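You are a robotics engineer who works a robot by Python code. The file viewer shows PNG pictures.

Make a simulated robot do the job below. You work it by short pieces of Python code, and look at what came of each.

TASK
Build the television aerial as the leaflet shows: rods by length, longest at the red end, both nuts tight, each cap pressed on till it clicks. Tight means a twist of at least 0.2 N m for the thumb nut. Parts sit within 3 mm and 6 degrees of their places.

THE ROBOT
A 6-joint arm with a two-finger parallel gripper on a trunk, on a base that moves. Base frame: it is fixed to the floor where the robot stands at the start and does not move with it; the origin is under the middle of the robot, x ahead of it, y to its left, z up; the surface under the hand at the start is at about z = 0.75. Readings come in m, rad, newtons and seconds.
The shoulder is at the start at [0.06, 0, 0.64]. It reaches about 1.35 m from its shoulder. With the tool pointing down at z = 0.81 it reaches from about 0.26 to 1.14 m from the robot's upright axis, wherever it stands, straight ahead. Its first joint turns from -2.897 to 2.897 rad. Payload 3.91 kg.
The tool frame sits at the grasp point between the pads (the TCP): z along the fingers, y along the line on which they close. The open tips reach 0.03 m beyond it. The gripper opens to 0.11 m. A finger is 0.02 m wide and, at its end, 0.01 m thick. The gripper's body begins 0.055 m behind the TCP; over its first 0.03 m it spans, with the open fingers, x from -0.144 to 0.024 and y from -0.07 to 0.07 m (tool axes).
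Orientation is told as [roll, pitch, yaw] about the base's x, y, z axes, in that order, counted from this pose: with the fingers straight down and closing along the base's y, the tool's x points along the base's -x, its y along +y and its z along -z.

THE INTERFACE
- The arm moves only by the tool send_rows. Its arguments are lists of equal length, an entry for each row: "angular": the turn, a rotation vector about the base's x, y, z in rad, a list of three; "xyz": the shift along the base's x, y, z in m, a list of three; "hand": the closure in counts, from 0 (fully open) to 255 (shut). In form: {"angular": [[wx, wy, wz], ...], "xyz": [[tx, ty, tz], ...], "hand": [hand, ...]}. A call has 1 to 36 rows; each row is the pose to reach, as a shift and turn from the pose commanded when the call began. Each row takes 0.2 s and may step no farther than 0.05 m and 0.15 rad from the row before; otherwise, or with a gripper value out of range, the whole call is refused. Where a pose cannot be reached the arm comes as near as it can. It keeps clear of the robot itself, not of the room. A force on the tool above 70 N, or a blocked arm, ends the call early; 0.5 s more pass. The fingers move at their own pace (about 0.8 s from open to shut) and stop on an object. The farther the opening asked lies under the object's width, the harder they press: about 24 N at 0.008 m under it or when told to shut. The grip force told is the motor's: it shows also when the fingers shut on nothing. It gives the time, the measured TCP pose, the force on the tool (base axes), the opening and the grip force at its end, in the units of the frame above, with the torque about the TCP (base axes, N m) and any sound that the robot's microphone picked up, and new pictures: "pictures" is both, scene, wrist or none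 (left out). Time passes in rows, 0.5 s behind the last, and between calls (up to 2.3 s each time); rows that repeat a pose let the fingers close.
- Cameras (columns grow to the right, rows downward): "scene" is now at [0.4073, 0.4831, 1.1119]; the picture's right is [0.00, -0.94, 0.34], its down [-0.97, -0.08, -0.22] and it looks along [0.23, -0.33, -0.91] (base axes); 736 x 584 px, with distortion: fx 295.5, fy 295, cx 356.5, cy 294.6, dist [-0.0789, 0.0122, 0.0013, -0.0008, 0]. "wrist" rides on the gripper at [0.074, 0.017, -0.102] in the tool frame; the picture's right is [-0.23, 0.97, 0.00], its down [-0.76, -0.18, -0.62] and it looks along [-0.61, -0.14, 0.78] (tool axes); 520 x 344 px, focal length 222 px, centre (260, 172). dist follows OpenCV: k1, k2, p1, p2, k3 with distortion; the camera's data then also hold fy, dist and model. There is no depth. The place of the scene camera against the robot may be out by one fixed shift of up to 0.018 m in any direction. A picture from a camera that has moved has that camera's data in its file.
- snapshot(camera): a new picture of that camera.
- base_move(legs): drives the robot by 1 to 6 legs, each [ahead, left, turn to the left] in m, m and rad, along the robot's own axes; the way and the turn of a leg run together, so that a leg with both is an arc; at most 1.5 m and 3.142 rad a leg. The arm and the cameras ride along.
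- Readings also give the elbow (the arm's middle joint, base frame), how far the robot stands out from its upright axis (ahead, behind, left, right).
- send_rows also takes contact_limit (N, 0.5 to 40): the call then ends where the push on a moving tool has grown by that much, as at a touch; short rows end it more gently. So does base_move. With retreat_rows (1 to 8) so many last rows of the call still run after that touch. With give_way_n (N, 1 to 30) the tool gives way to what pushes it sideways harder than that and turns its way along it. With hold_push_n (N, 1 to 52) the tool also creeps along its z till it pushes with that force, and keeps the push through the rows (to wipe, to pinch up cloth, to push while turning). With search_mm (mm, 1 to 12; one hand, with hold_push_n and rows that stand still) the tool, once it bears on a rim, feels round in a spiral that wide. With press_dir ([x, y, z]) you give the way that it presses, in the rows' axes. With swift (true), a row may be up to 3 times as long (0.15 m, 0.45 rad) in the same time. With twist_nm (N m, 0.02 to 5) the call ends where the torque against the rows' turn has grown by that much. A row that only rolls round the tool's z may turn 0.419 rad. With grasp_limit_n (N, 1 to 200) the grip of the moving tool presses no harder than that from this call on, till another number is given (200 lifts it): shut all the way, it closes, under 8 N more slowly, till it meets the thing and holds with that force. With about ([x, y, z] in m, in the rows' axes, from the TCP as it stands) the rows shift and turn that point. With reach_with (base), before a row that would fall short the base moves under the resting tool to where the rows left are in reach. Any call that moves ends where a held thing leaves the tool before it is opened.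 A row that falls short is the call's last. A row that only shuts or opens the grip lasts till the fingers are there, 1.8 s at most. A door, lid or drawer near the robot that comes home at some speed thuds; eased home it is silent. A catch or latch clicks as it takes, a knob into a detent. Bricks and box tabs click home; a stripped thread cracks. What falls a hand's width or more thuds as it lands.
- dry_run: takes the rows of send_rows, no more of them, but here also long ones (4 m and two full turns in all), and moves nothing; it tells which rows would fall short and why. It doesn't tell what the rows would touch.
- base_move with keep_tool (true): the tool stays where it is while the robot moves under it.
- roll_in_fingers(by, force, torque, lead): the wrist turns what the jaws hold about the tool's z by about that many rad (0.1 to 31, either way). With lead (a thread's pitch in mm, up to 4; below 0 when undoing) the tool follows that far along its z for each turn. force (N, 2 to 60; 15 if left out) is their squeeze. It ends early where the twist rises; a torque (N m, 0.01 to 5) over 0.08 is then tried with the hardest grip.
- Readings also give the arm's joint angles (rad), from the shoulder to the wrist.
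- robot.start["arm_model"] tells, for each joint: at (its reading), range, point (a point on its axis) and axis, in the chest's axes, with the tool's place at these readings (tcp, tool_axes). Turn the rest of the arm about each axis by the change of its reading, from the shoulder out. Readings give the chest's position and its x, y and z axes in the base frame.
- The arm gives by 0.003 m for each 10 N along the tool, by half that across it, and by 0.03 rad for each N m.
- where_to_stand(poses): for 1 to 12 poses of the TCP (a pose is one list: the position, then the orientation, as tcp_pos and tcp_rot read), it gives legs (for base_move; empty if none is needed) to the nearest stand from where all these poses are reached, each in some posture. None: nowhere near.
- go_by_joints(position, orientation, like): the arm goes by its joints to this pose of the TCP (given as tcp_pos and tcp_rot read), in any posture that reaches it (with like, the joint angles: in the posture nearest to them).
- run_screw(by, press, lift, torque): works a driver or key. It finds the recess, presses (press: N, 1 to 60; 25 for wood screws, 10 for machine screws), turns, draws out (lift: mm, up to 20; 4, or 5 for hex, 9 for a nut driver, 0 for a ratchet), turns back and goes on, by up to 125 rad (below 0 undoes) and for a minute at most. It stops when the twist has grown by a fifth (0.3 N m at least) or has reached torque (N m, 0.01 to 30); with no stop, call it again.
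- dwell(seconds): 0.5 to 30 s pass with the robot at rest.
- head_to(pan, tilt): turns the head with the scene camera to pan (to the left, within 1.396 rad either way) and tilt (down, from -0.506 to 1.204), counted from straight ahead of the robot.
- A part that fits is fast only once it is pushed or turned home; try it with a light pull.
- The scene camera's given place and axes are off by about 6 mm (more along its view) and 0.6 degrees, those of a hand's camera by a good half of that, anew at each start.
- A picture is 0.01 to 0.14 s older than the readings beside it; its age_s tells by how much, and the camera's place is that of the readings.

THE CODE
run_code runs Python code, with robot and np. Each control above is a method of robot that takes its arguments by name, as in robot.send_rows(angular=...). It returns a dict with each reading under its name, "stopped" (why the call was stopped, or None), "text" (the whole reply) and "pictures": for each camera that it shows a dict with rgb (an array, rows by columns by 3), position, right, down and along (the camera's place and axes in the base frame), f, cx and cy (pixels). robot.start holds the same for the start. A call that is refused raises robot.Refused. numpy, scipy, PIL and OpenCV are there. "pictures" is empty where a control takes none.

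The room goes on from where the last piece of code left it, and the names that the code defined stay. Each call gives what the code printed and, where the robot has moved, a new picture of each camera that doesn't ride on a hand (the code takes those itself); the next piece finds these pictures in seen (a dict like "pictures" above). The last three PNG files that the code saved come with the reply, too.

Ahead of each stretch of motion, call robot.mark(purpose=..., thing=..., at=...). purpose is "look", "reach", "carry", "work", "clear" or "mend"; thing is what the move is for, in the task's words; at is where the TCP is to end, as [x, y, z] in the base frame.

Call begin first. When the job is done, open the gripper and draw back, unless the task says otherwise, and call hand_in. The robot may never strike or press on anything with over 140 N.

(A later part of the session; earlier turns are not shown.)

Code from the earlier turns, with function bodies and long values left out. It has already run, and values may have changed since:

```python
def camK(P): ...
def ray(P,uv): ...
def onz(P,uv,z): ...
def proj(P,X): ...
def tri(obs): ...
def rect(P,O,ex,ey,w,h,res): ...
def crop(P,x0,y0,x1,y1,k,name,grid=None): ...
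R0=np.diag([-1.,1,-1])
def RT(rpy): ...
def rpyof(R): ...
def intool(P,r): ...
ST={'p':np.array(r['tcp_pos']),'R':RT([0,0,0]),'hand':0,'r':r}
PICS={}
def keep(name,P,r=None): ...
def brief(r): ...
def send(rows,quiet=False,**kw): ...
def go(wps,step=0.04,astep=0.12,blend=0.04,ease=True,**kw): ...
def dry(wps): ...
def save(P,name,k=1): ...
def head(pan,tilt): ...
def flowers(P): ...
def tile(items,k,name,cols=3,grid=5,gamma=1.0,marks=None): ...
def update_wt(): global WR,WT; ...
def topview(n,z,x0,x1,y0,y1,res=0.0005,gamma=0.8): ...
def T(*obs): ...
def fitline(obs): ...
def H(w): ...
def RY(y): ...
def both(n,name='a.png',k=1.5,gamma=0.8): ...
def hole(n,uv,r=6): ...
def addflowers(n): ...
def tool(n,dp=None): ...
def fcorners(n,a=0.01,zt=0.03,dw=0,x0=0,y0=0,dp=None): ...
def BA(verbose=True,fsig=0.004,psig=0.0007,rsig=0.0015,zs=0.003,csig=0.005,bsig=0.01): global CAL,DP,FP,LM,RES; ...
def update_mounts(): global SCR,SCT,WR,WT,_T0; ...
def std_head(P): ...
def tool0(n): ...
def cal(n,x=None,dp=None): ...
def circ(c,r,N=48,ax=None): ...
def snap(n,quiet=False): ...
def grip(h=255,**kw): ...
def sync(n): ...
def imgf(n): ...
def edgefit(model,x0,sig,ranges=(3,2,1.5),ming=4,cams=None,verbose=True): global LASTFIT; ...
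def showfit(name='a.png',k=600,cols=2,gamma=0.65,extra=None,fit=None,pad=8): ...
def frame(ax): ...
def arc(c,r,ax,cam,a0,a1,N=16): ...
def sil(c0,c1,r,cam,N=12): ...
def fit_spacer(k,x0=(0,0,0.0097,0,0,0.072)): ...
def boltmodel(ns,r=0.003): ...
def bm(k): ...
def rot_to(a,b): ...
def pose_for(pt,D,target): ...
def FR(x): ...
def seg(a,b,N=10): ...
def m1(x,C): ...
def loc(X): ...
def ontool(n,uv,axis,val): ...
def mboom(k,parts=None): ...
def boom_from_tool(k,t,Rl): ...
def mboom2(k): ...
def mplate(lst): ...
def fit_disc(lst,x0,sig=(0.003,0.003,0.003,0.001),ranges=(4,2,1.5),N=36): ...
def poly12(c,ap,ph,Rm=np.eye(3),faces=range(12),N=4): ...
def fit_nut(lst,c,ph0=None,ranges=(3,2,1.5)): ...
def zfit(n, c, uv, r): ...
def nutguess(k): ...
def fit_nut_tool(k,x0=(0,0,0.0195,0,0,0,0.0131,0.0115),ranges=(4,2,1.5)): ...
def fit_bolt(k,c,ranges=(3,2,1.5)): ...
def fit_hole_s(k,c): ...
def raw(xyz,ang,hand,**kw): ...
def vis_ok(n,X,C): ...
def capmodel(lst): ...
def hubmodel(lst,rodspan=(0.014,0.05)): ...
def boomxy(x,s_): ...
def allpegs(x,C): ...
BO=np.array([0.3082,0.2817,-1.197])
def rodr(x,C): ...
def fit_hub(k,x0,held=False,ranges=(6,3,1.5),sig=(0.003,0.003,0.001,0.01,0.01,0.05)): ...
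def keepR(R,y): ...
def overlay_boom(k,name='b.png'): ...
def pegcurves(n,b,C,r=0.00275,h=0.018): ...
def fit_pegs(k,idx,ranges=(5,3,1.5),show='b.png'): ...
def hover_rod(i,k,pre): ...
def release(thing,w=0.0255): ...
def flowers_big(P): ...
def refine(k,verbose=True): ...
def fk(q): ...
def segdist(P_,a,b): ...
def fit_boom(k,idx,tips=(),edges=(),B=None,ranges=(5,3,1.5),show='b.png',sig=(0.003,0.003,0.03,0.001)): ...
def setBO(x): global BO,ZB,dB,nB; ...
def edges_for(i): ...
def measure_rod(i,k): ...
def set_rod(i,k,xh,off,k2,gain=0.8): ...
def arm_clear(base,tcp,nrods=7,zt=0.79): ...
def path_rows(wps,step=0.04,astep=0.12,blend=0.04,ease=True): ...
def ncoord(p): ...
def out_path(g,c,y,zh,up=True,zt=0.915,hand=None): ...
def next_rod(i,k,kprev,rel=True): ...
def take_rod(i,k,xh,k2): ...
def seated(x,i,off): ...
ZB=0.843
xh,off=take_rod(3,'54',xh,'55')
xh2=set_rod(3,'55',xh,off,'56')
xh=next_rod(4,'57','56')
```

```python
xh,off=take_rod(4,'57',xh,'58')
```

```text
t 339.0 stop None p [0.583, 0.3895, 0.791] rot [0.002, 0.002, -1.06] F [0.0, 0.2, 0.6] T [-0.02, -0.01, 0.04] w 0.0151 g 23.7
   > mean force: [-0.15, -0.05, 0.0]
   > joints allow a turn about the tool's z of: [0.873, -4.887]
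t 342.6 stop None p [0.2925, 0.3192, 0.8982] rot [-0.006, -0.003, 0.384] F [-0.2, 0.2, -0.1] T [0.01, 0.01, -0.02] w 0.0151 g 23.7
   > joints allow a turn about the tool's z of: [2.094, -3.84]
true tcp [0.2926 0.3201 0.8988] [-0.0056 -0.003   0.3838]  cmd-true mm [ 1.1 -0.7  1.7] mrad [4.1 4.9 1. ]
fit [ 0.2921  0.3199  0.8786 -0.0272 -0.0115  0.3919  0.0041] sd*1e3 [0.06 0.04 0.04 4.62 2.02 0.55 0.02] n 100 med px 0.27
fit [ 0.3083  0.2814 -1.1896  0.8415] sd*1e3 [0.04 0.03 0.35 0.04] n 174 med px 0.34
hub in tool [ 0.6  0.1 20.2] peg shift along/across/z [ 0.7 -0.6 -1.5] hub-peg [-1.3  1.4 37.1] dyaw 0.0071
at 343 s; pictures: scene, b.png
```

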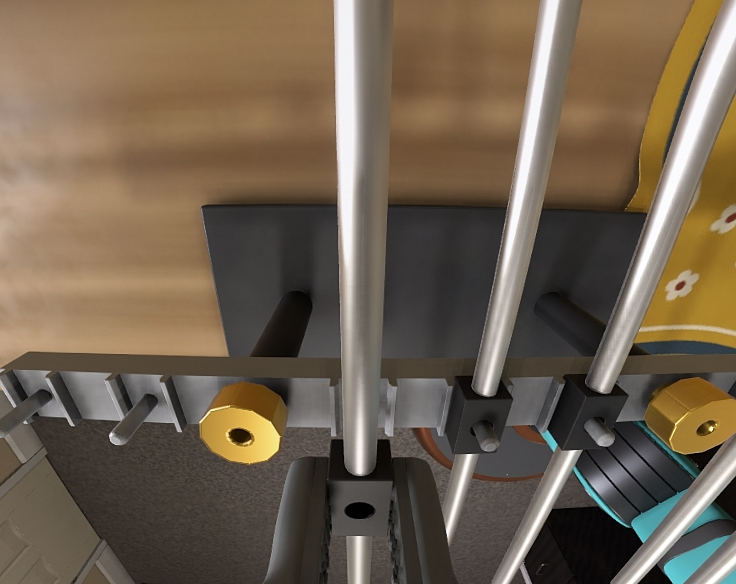

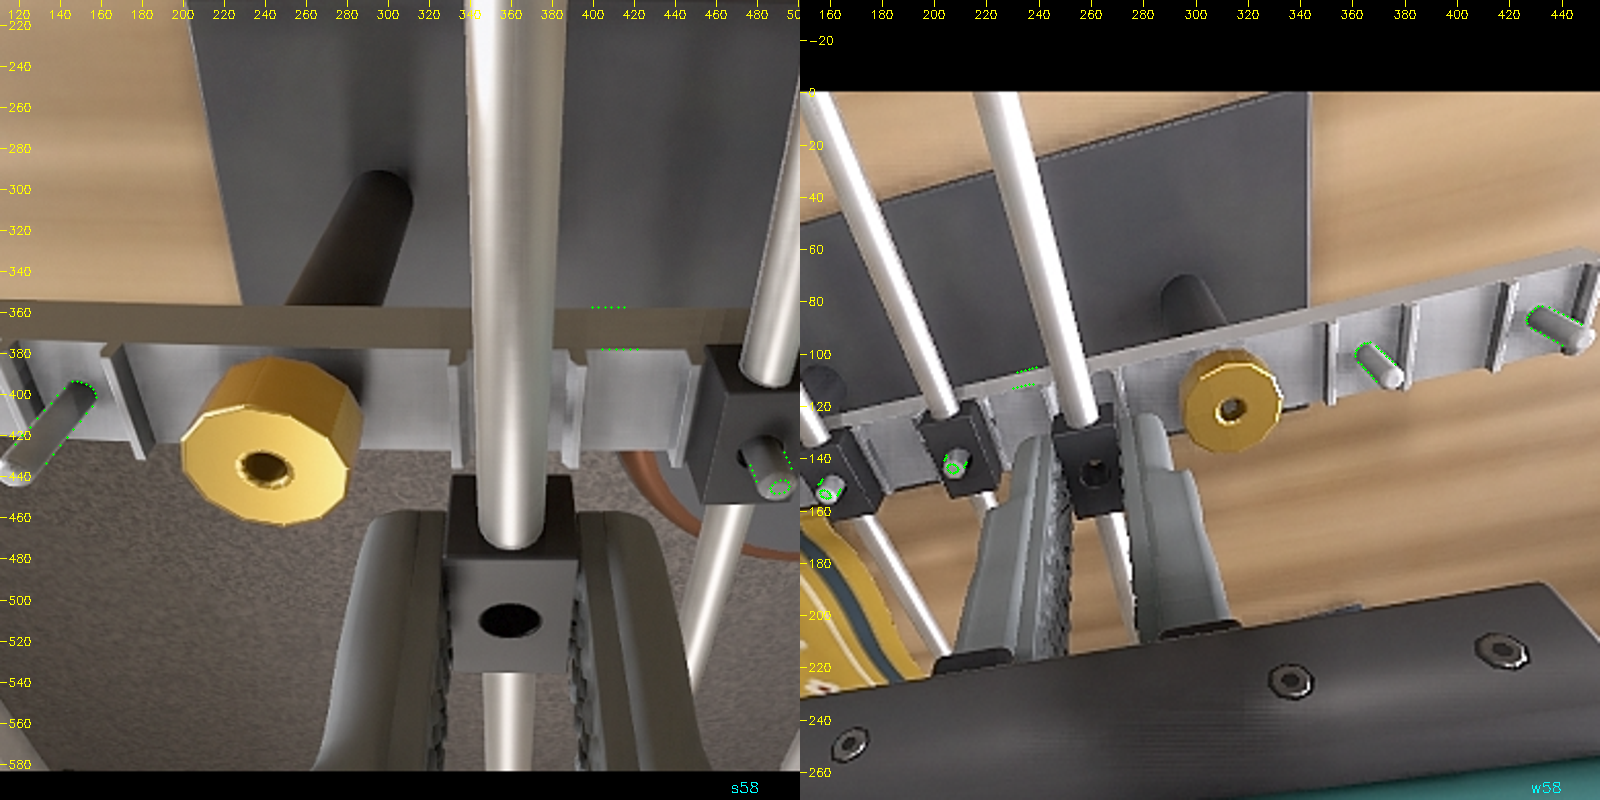

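```python
xh2=set_rod(4,'58',xh,off+[0,0,0.0012],'59'); save(PICS['s59'],'c.png')
assert abs(xh2[2]-0.855)<0.002
xh=next_rod(5,'60','59')
```

```text
corr [ 1.3 -1.4  0. ]
t 344.2 stop stopped in row 5: the force on the tool changed by as much as was asked; the commanded pose now lies on the row's line, as far along as the tool got p [0.2948, 0.3187, 0.8937] rot [-0.004, -0.003, 0.384] F [-1.7, 2.5, -1.0] T [0.09, 0.05, -0.01] w 0.0151 g 24.4
   > joints allow a turn about the tool's z of: [2.094, -3.84]
   > stopped in row 5: the force on the tool changed by as much as was asked; the commanded pose now lies on the row's line, as far along as the tool got
true tcp [0.2944 0.3184 0.8925] [-0.0037 -0.0025  0.3845]  cmd-true mm [0.4 0.3 1.2] mrad [-1.6 -1.2 -0.7]
fit [ 0.2939  0.3182  0.8722 -0.0293 -0.0095  0.3921  0.0041] sd*1e3 [0.05 0.03 0.04 4.58 2.13 0.55 0.02] n 98 med px 0.24
hub-peg [ 0.5 -0.4 29.6]
Traceback (most recent call last):
  File "code99", line 3, in <module>
    assert abs(xh2[2]-0.855)<0.002
           ^^^^^^^^^^^^^^^^^^^^^^^
AssertionError
at 344 s; pictures: scene, c.png
```

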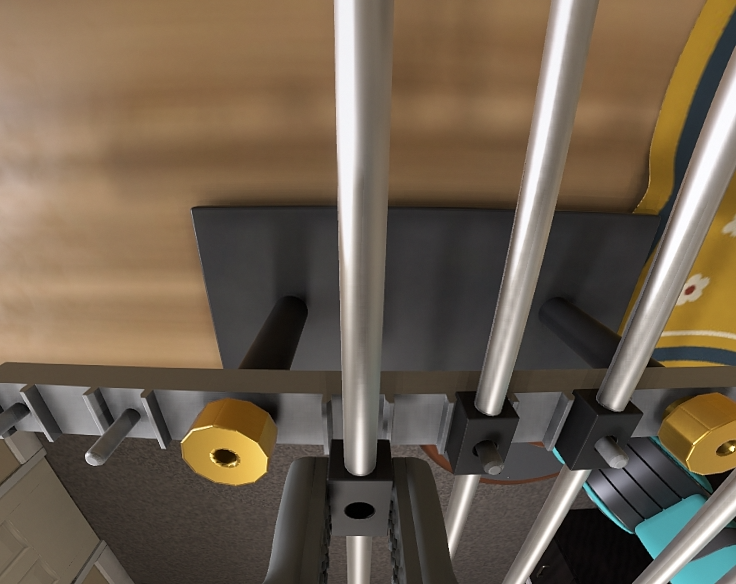

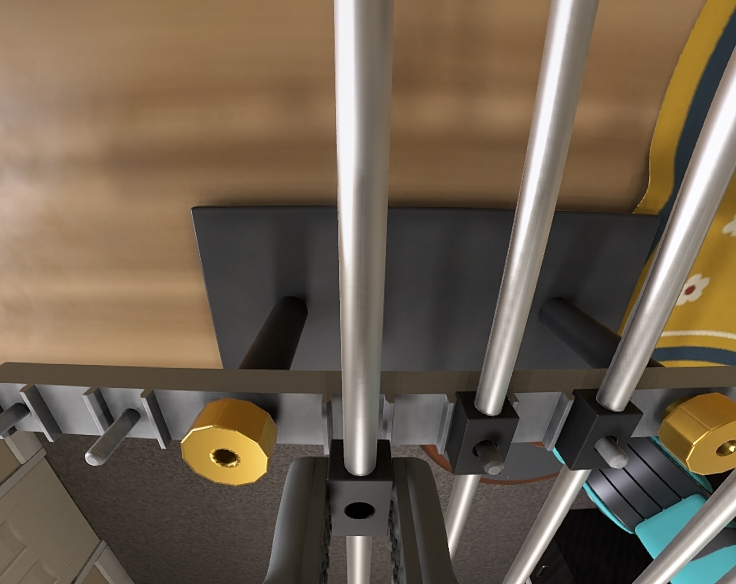

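```python
xh,off=measure_rod(4,'59')
```

```text
fit [ 0.2939  0.3182  0.8722 -0.0289 -0.0097  0.3921  0.0041] sd*1e3 [0.05 0.03 0.04 4.57 2.12 0.55 0.02] n 98 med px 0.25
fit [ 0.3094  0.2816 -1.1882  0.8429] sd*1e3 [0.04 0.03 0.4  0.04] n 150 med px 0.31
hub in tool [ 0.6  0.1 20.2] peg shift along/across/z [ 0.9  0.5 -0.1] hub-peg [-0.6 -0.5 29.3] dyaw 0.0073
at 344 s; pictures: b.png
```

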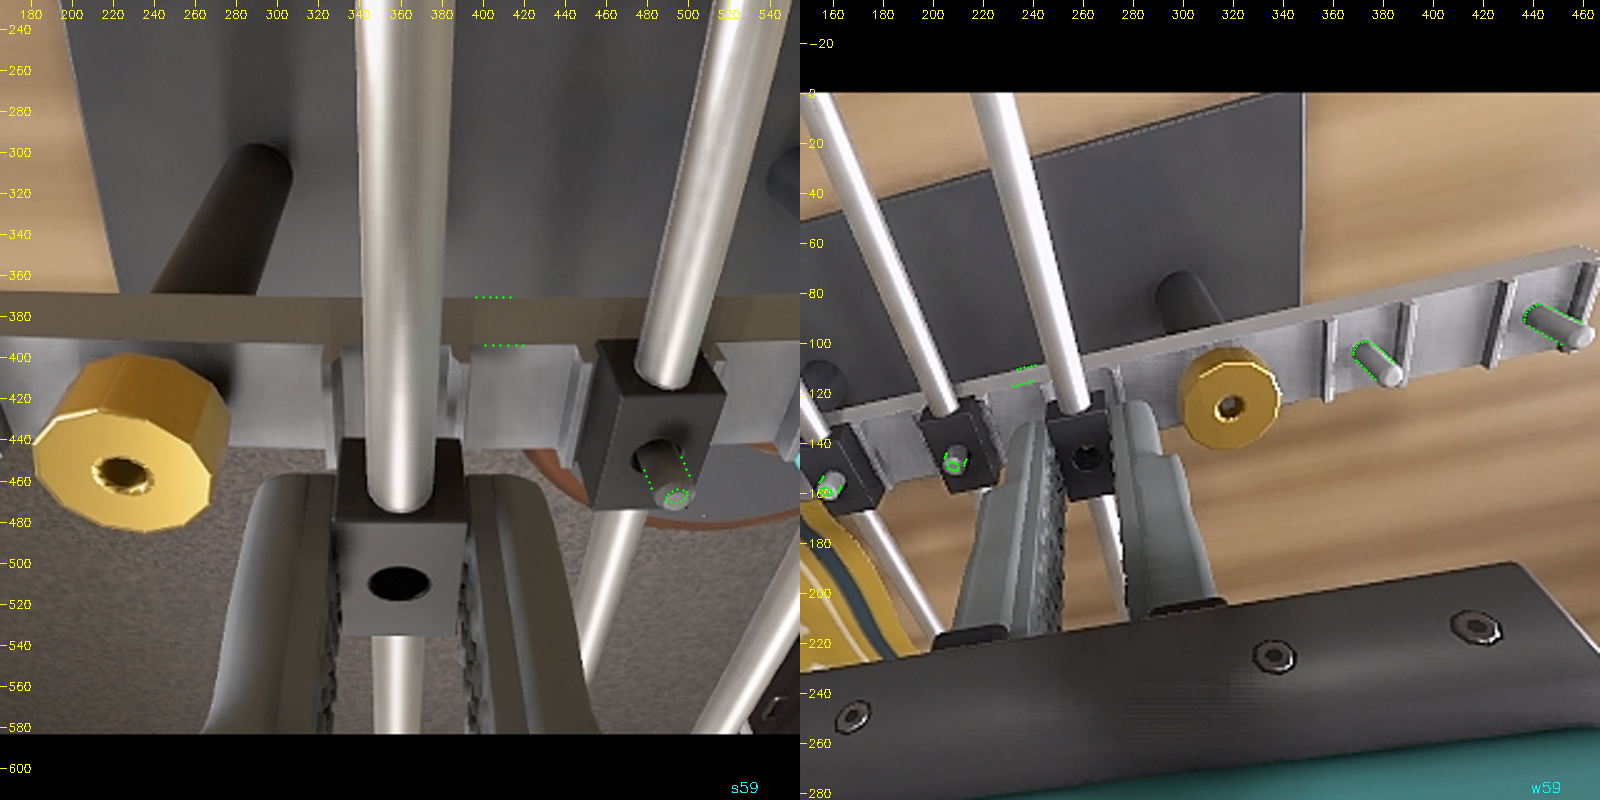

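```python
sync('59'); p0=ST['p']+[-0.0001,0.0008,0]; dz=ZB+0.012-xh[2]+0.0007
zs=np.r_[0,-0.002,np.arange(-0.005,dz+0.003,-0.004),dz+0.001,dz,dz-0.001]
r=send([(p0+[0,0,z],ST['R'],255) for z in zs],contact_limit=7)
p,T_=snap('60'); xh2=fit_hub('60',boom_from_tool('60',[0.0006,0,0.0202],R0),held=True); save(PICS['s60'],'c.png')
assert abs(xh2[2]-0.855)<0.002
xh=next_rod(5,'61','60')
```

```text
t 346.3 stop None p [0.2945, 0.3186, 0.8761] rot [-0.006, -0.003, 0.384] F [0.1, 0.5, -0.2] T [-0.01, 0.01, 0.01] w 0.0151 g 24.0
   > joints allow a turn about the tool's z of: [2.094, -3.84]
true tcp [0.2941 0.3192 0.8758] [-0.0054 -0.0031  0.3841]  cmd-true mm [ 0.2 -0.1 -0.8] mrad [1.3 1.2 0.5]
fit [ 0.2937  0.319   0.8556 -0.0244 -0.0136  0.3918  0.0041] sd*1e3 [0.07 0.05 0.04 6.25 2.66 0.54 0.02] n 93 med px 0.29
t 350.9 stop None p [0.7665, 0.491, 0.8133] rot [0.002, 0.002, -1.069] F [1.0, 0.3, -0.2] T [-0.01, -0.01, 0.06] w 0.0249 g 0.2
   > joints allow a turn about the tool's z of: [1.047, -4.887]
true tcp [0.7667 0.4907 0.8135] [ 0.0026  0.003  -1.068 ]  cmd-true mm [0.1 1.1 0. ] mrad [-3.9  0.8  3. ]
fit [ 0.7671  0.4919  0.7704 -0.0055 -0.0182 -1.0626  0.004 ] sd*1e3 [0.04 0.05 0.06 4.96 2.99 0.58 0.02] n 133 med px 0.22
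hub in tool [ 0.8  0.8 43.1] moved [0.2 0.1]
at 351 s; pictures: scene, c.png, a.png
```

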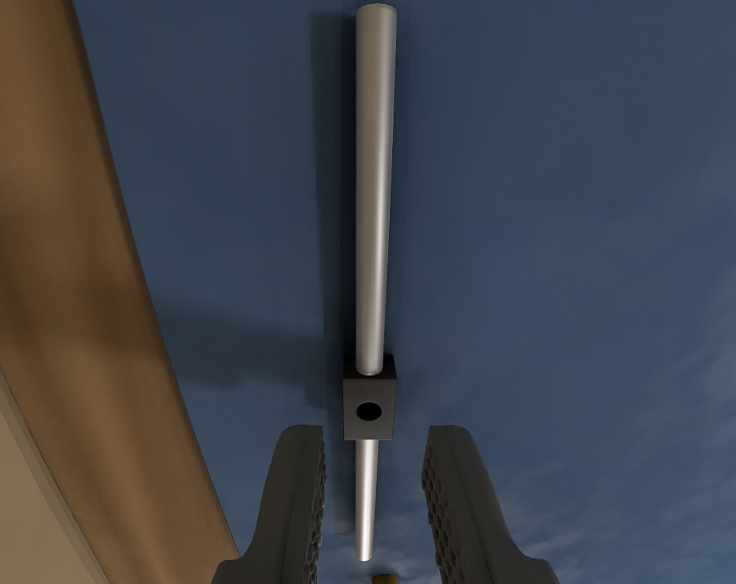

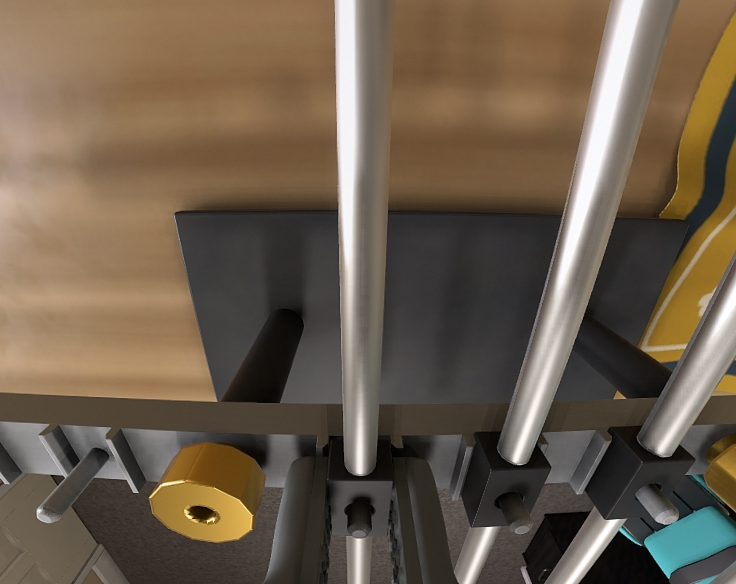

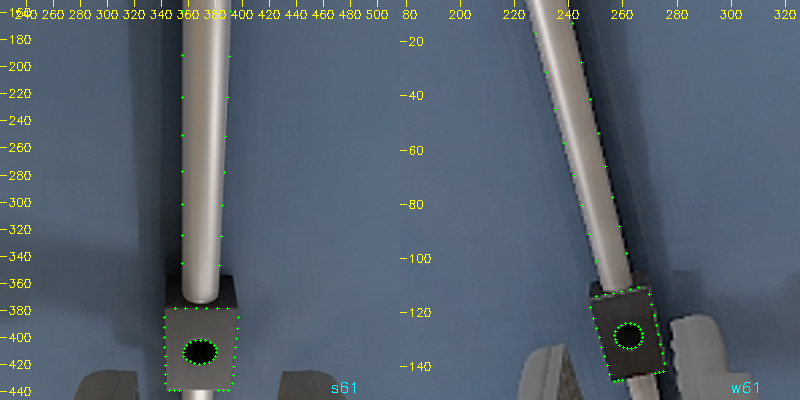

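```python
BO[2]=-1.187; setBO([*BO,0.843])
xh,off=take_rod(5,'61',xh,'62')
```

```text
t 353.3 stop None p [0.768, 0.4924, 0.7922] rot [0.001, 0.0, -1.069] F [0.0, -1.4, -0.3] T [-0.01, -0.02, -0.01] w 0.0151 g 23.6
   > mean force: [-0.01, 0.11, -0.02]
   > joints allow a turn about the tool's z of: [1.047, -4.887]
t 357.4 stop None p [0.2637, 0.3948, 0.9016] rot [-0.002, -0.005, 0.39] F [0.3, 1.5, -0.4] T [0.02, 0.01, 0.03] w 0.0151 g 23.8
   > joints allow a turn about the tool's z of: [1.92, -3.84]
true tcp [0.2642 0.395  0.9003] [-0.002  -0.004   0.3865]  cmd-true mm [-0.4 -1.5  0.2] mrad [ 0.4  4.5 -2.7]
fit [ 0.265   0.3953  0.8801 -0.0138 -0.0206  0.3922  0.004 ] sd*1e3 [0.06 0.04 0.04 4.59 2.13 0.51 0.02] n 101 med px 0.3
fit [ 0.3088  0.2825 -1.1878  0.8426] sd*1e3 [0.05 0.04 0.37 0.04] n 149 med px 0.23
hub in tool [-0.7 -0.  20.2] peg shift along/across/z [-0.1  0.2 -0.4] hub-peg [ 1.   1.5 37.5] dyaw 0.0084
at 357 s; pictures: scene, b.png
```

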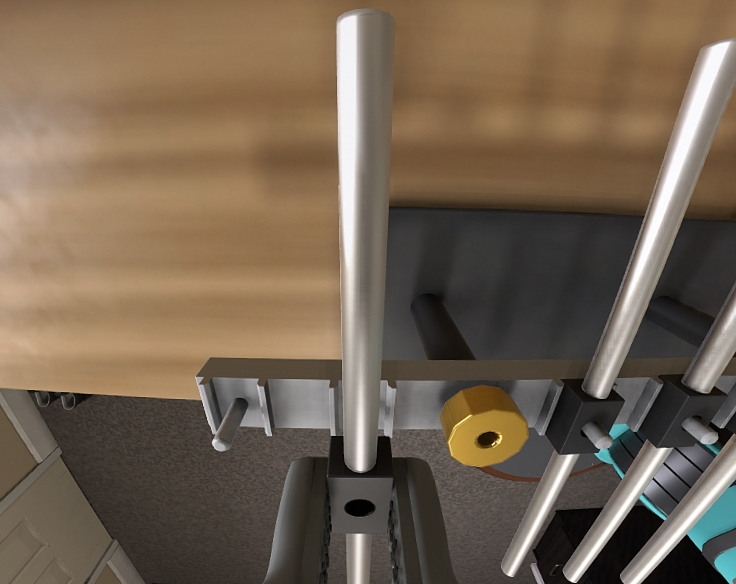

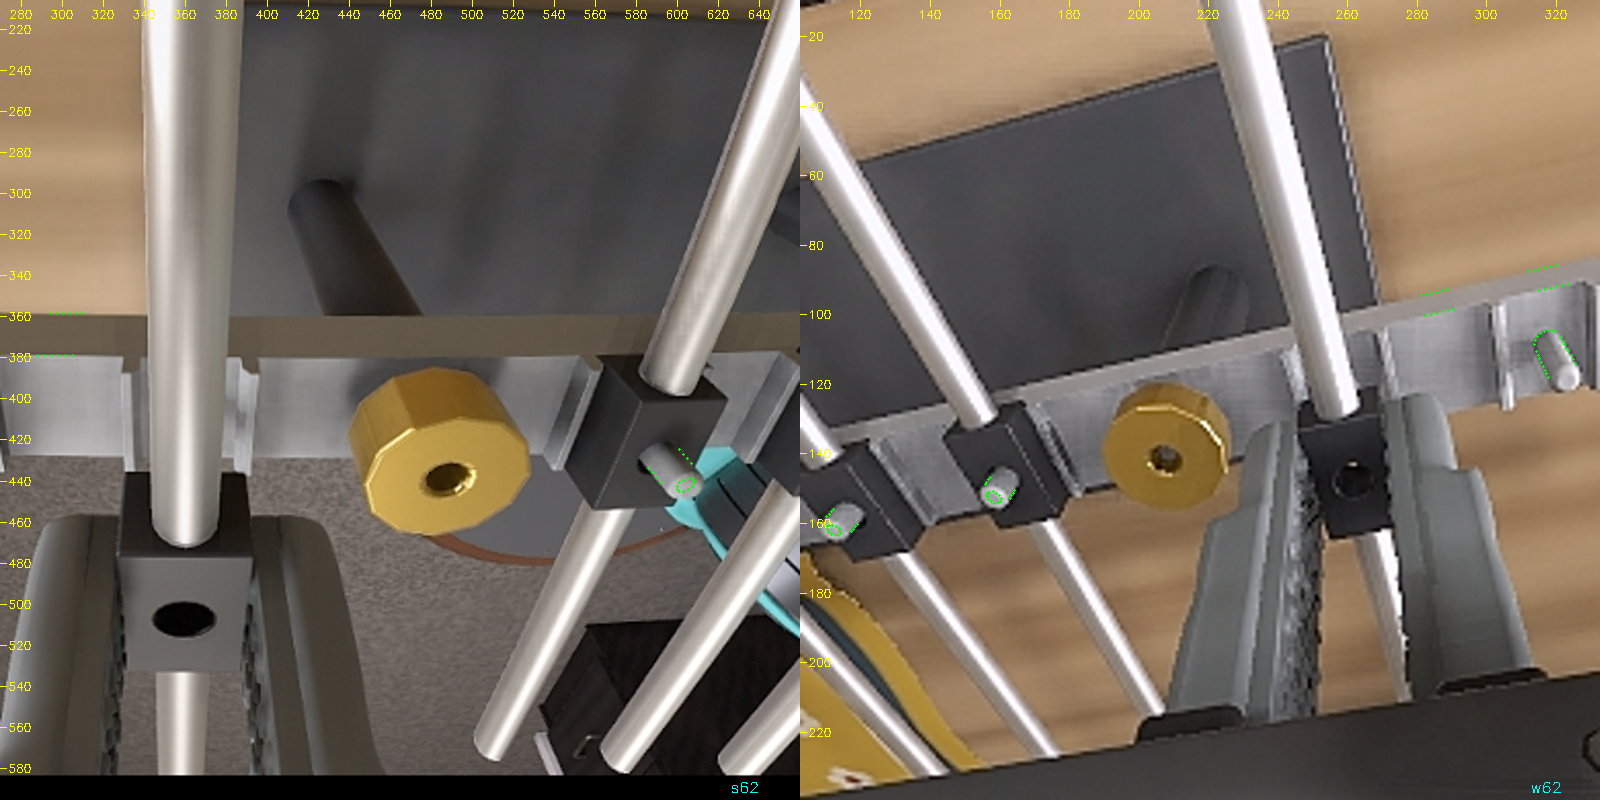

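```python
xh2=set_rod(5,'62',xh,off+[0,0,0.0012],'63',gain=0.7); save(PICS['s63'],'c.png')
assert abs(xh2[2]-0.855)<0.002
xh=next_rod(6,'64','63')
```

```text
corr [-1.  -1.5  0. ]
t 359.7 stop None p [0.2629, 0.3928, 0.8754] rot [-0.002, -0.005, 0.388] F [0.8, -1.6, 2.2] T [-0.07, -0.02, -0.02] w 0.0151 g 23.9
   > joints allow a turn about the tool's z of: [1.92, -4.014]
true tcp [0.2629 0.3929 0.876 ] [-0.0033 -0.004   0.3869]  cmd-true mm [ 0.6  1.1 -2. ] mrad [ 1.1  0.5 -0.4]
fit [ 0.2636  0.393   0.8558 -0.0074 -0.0178  0.3922  0.004 ] sd*1e3 [0.06 0.04 0.04 4.23 2.05 0.48 0.02] n 92 med px 0.22
hub-peg [-0.3 -0.7 12. ]
t 364.5 stop None p [0.7771, 0.2067, 0.8129] rot [0.007, 0.001, 0.503] F [0.5, 0.1, 1.0] T [-0.04, -0.04, 0.01] w 0.0253 g 0.1
   > joints allow a turn about the tool's z of: [2.793, -2.967]
true tcp [0.7767 0.2068 0.8117] [ 0.007  -0.0001  0.5015]  cmd-true mm [-0.4  0.4  1.8] mrad [-6.2 -3.3  1.5]
fit [ 0.7758  0.2076  0.7707 -0.0201 -0.0124  0.5078  0.004 ] sd*1e3 [0.05 0.03 0.05 5.42 2.93 0.67 0.03] n 134 med px 0.24
hub in tool [ 0.3  0.8 41. ] moved [-0.4  0.4]
at 365 s; pictures: scene, c.png, a.png
```

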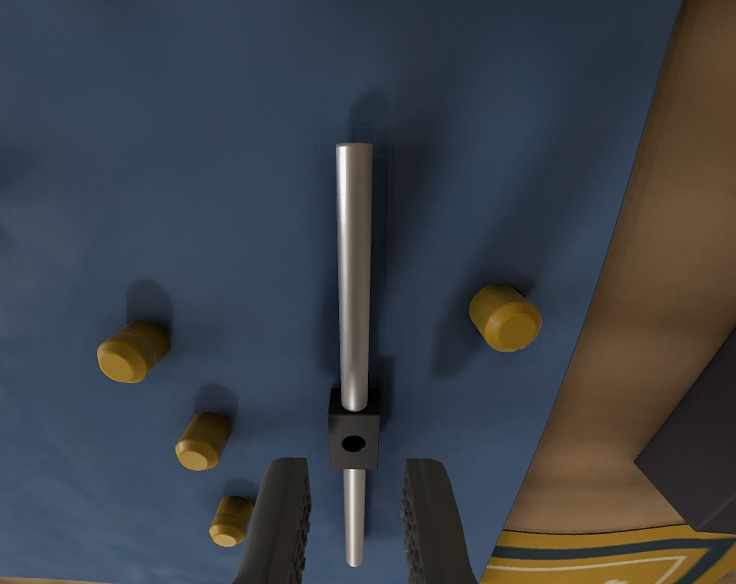

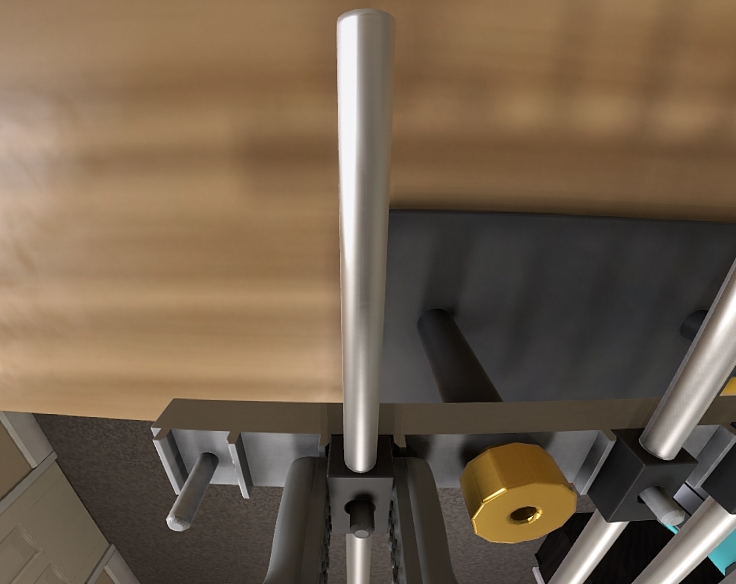

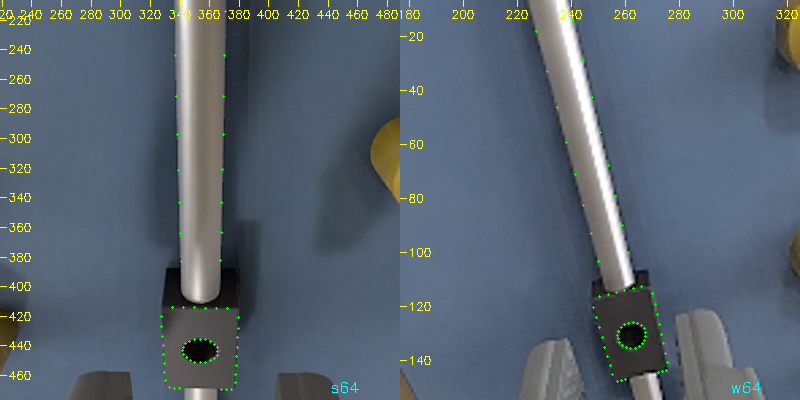

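```python
both('64')
```

```text
at 365 s; pictures: a.png
```

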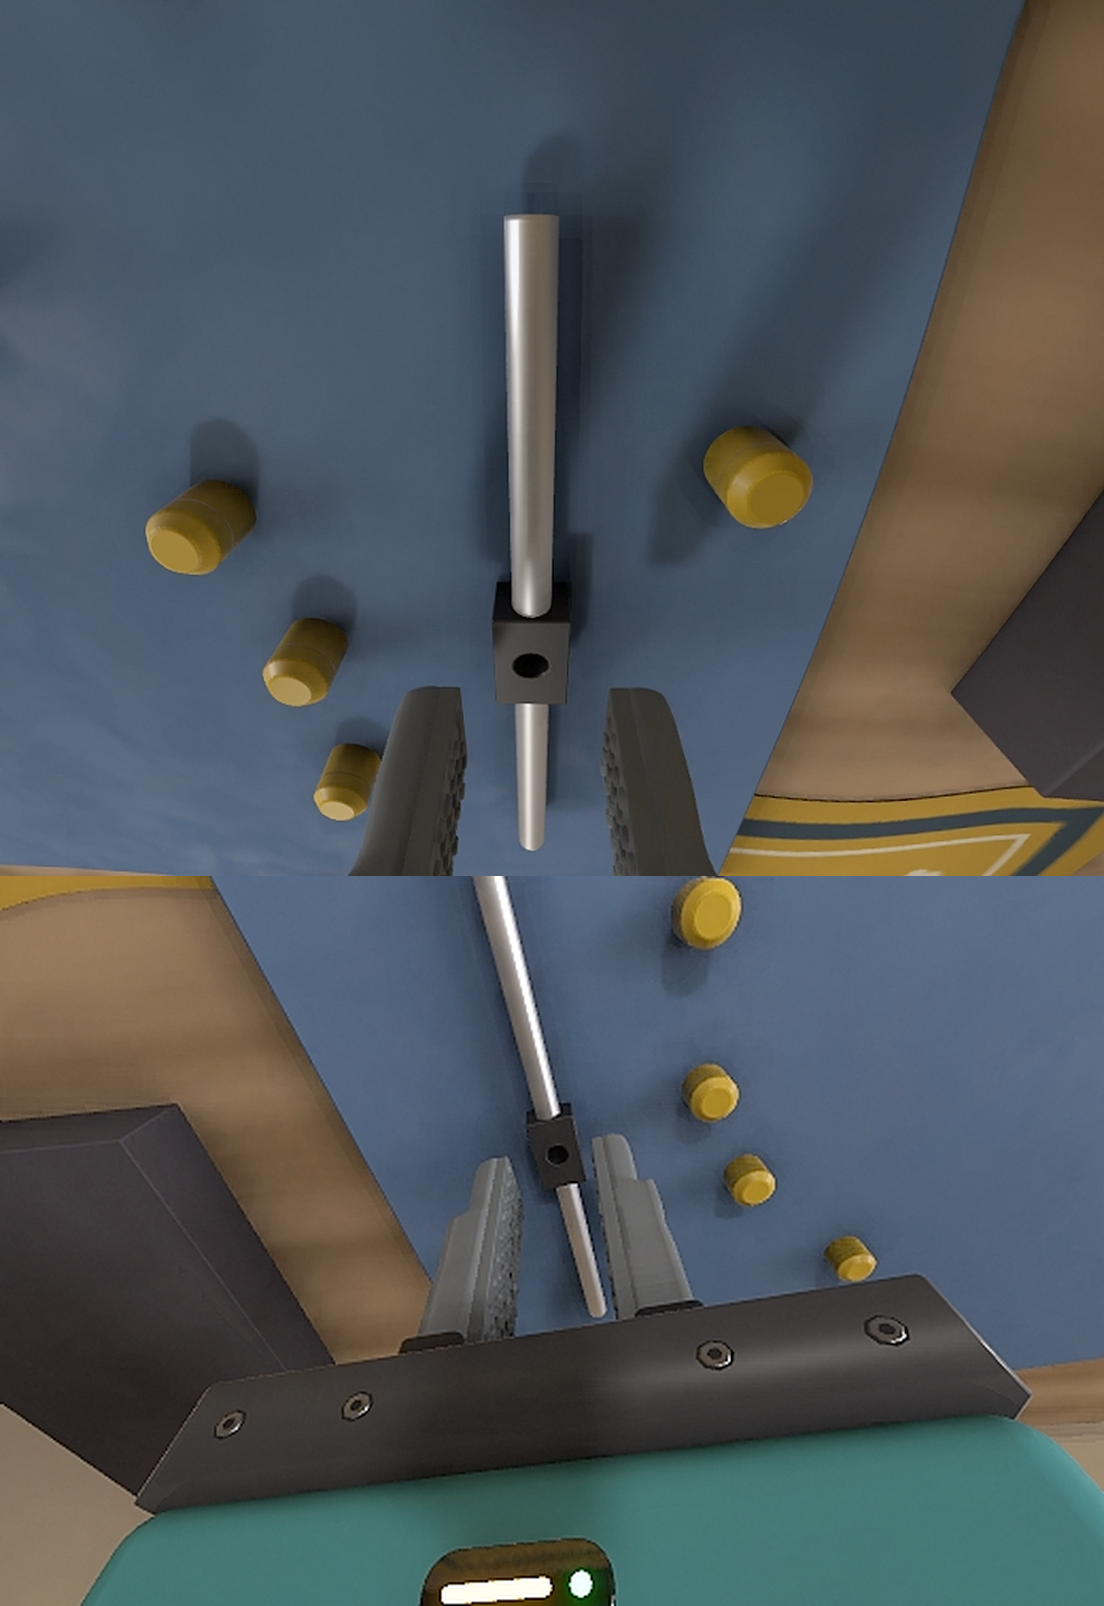

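```python
xh7=xh.copy()
xh,off=take_rod(6,'64',xh,'65')
both('65')
```

```text
t 366.4 stop None p [0.7746, 0.208, 0.792] rot [0.007, 0.002, 0.503] F [-0.2, -0.1, 1.1] T [-0.05, -0.04, 0.0] w 0.0152 g 24.4
   > mean force: [0.01, -0.54, 1.73]
   > joints allow a turn about the tool's z of: [2.793, -2.967]
t 370.6 stop None p [0.2459, 0.4351, 0.9006] rot [-0.001, 0.002, 0.387] F [-0.5, -0.9, 0.0] T [-0.01, 0.03, -0.04] w 0.0152 g 23.8
   > joints allow a turn about the tool's z of: [1.92, -4.014]
true tcp [0.2461 0.4352 0.9014] [-0.0009  0.0019  0.3852]  cmd-true mm [ 0.8  0.1 -0.9] mrad [ 1.6 -1.4 -1.4]
fit [ 0.246   0.4352  0.8804 -0.0165 -0.0135  0.3912  0.004 ] sd*1e3 [0.06 0.04 0.04 4.53 2.06 0.53 0.02] n 98 med px 0.29
fit [ 0.3086  0.2817 -1.1895  0.8424] sd*1e3 [0.07 0.06 0.77 0.06] n 91 med px 0.39
hub in tool [ 0.1  0.  21. ] peg shift along/across/z [ 0.5  0.1 -0.6] hub-peg [-1.3  0.3 38. ] dyaw 0.0074
at 371 s; pictures: scene, b.png, a.png
```

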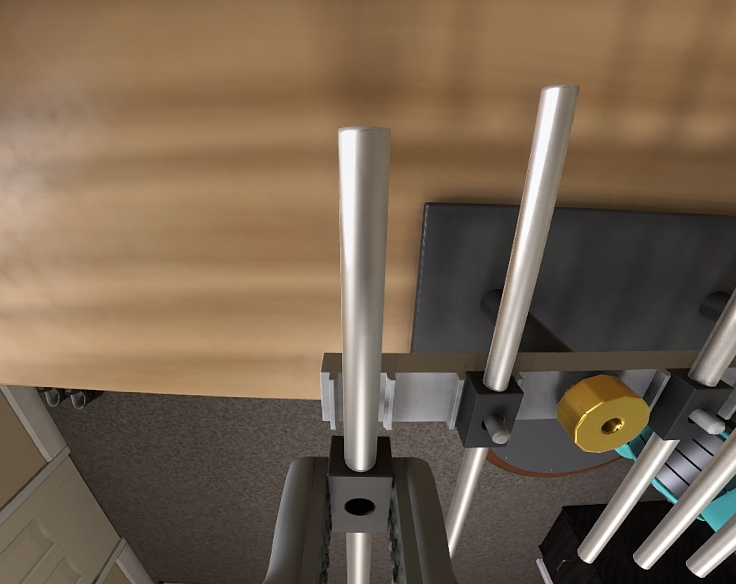

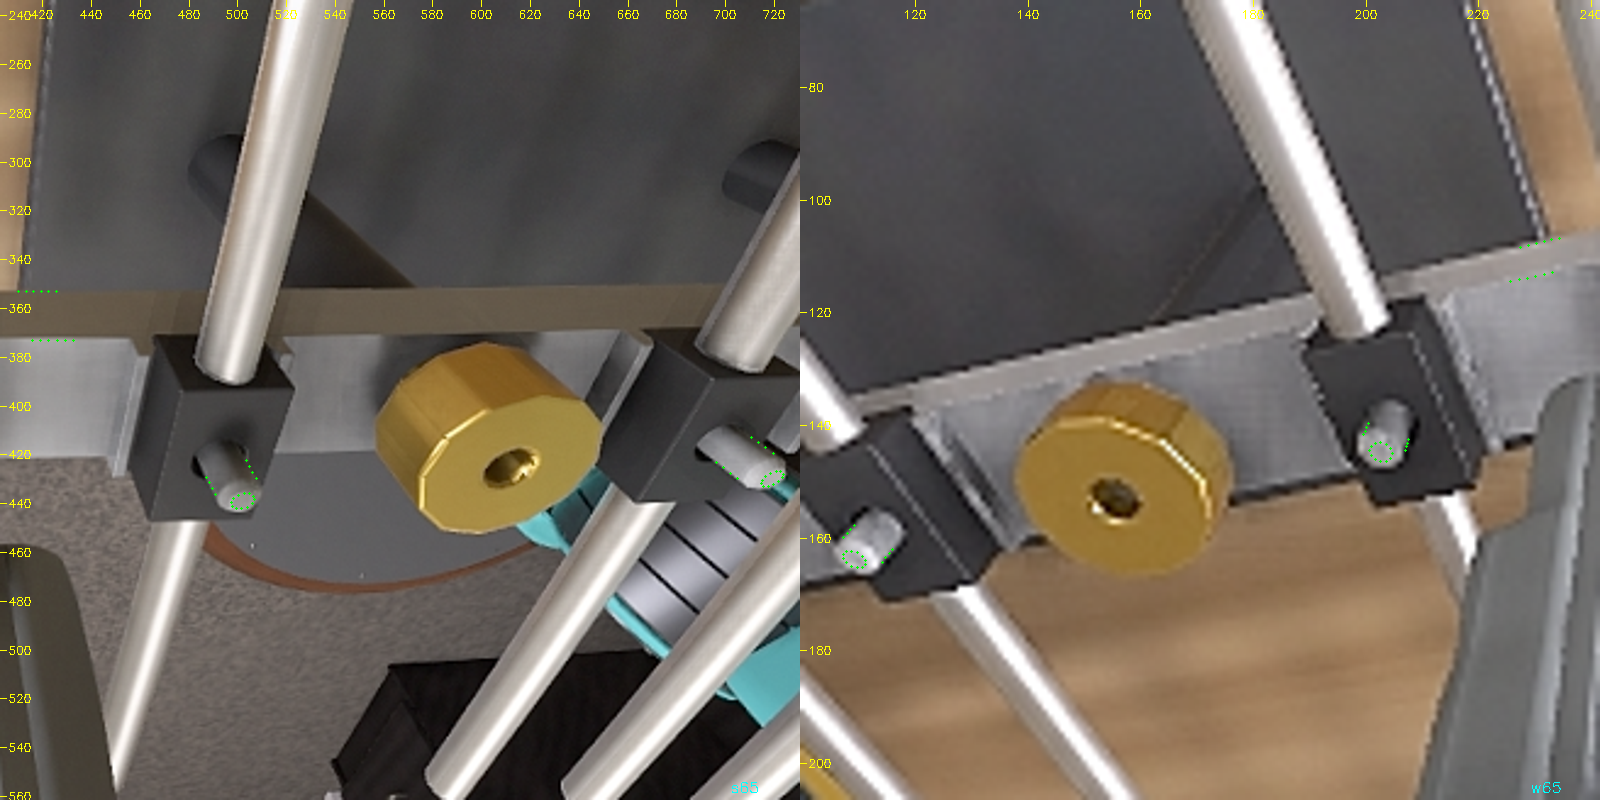

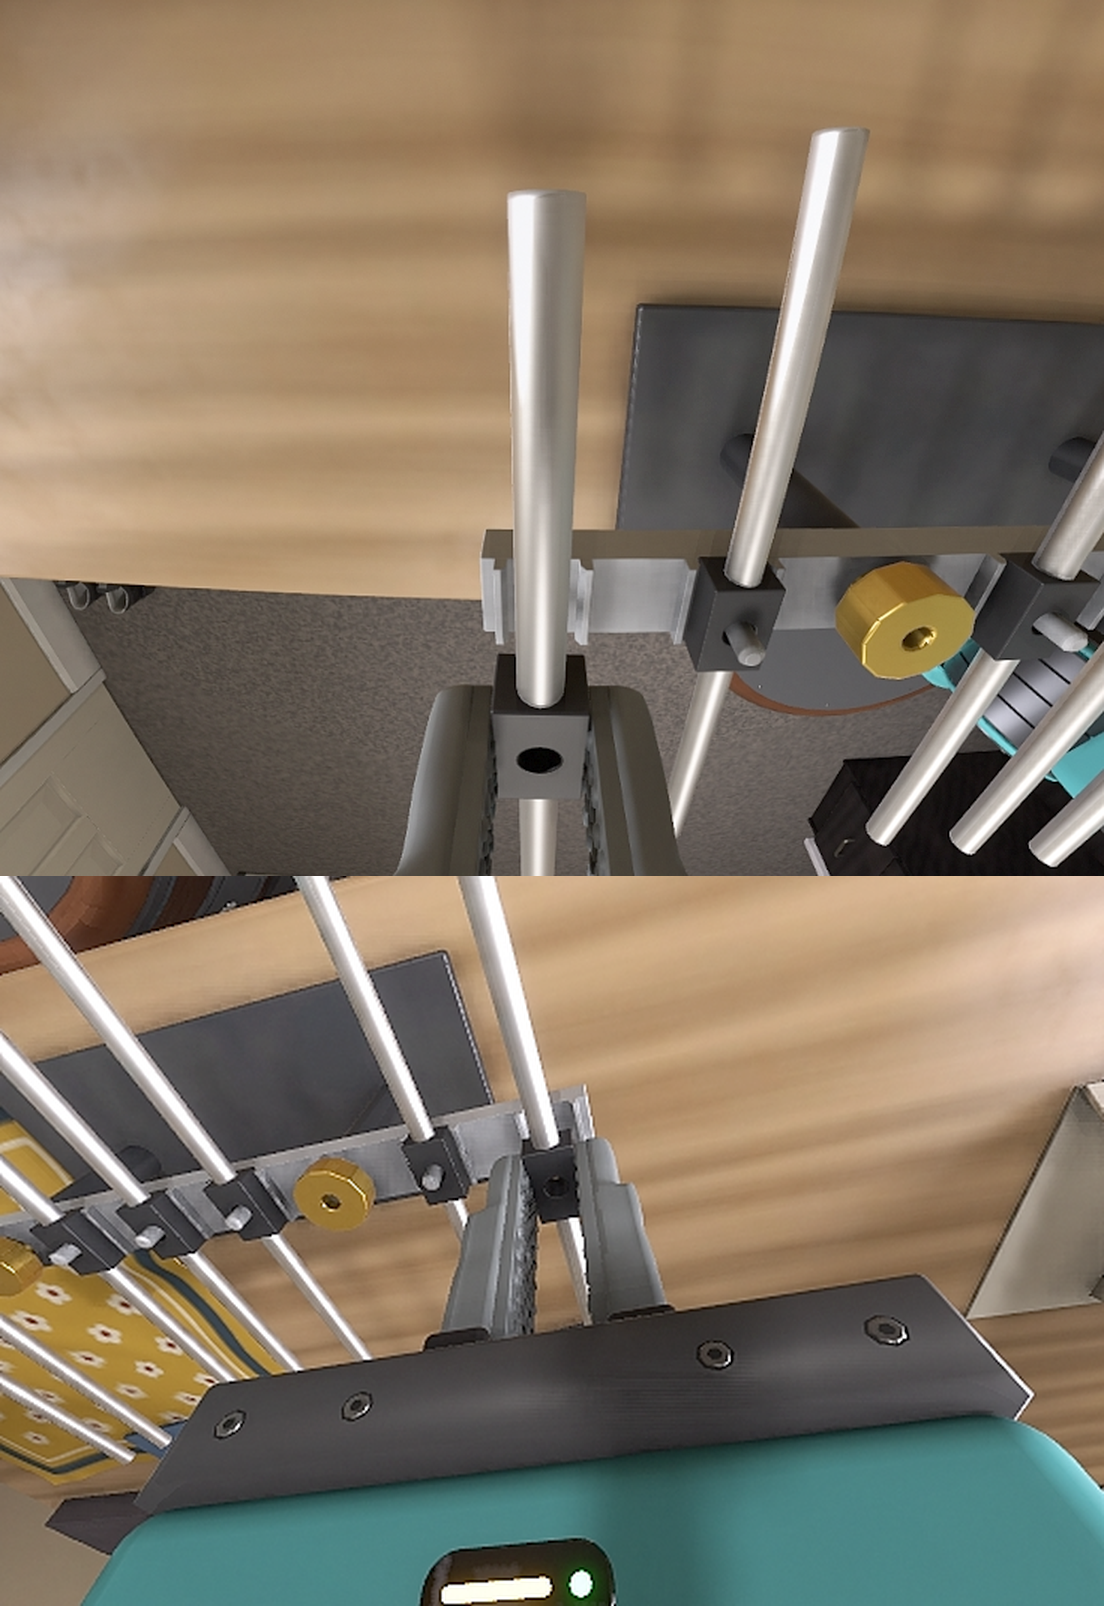

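```python
xh2=set_rod(6,'65',xh,off*np.array([0.7,0.7,1]),'66',gain=0.7)
print(xh2)
both('66')
```

```text
corr [ 1.2 -0.2  0. ]
t 373.6 stop stopped in row 11: the force on the tool changed by as much as was asked; the commanded pose now lies on the row's line, as far along as the tool got p [0.2475, 0.4355, 0.8759] rot [-0.004, 0.001, 0.384] F [-0.2, -2.5, 1.6] T [-0.07, -0.01, 0.02] w 0.0152 g 24.2
   > joints allow a turn about the tool's z of: [1.92, -4.014]
   > stopped in row 11: the force on the tool changed by as much as was asked; the commanded pose now lies on the row's line, as far along as the tool got
true tcp [0.2469 0.4359 0.8757] [-0.0037  0.003   0.3843]  cmd-true mm [ 0.6 -0.4  0.2] mrad [2.9 0.  1. ]
fit [ 0.2467  0.4357  0.8547 -0.0174 -0.0121  0.3901  0.004 ] sd*1e3 [0.07 0.04 0.04 4.99 2.33 0.52 0.02] n 88 med px 0.22
hub-peg [-0.4  0.8 12.3]
[ 0.2467  0.4357  0.8547 -0.0174 -0.0121  0.3901]
at 374 s; pictures: scene, a.png
```

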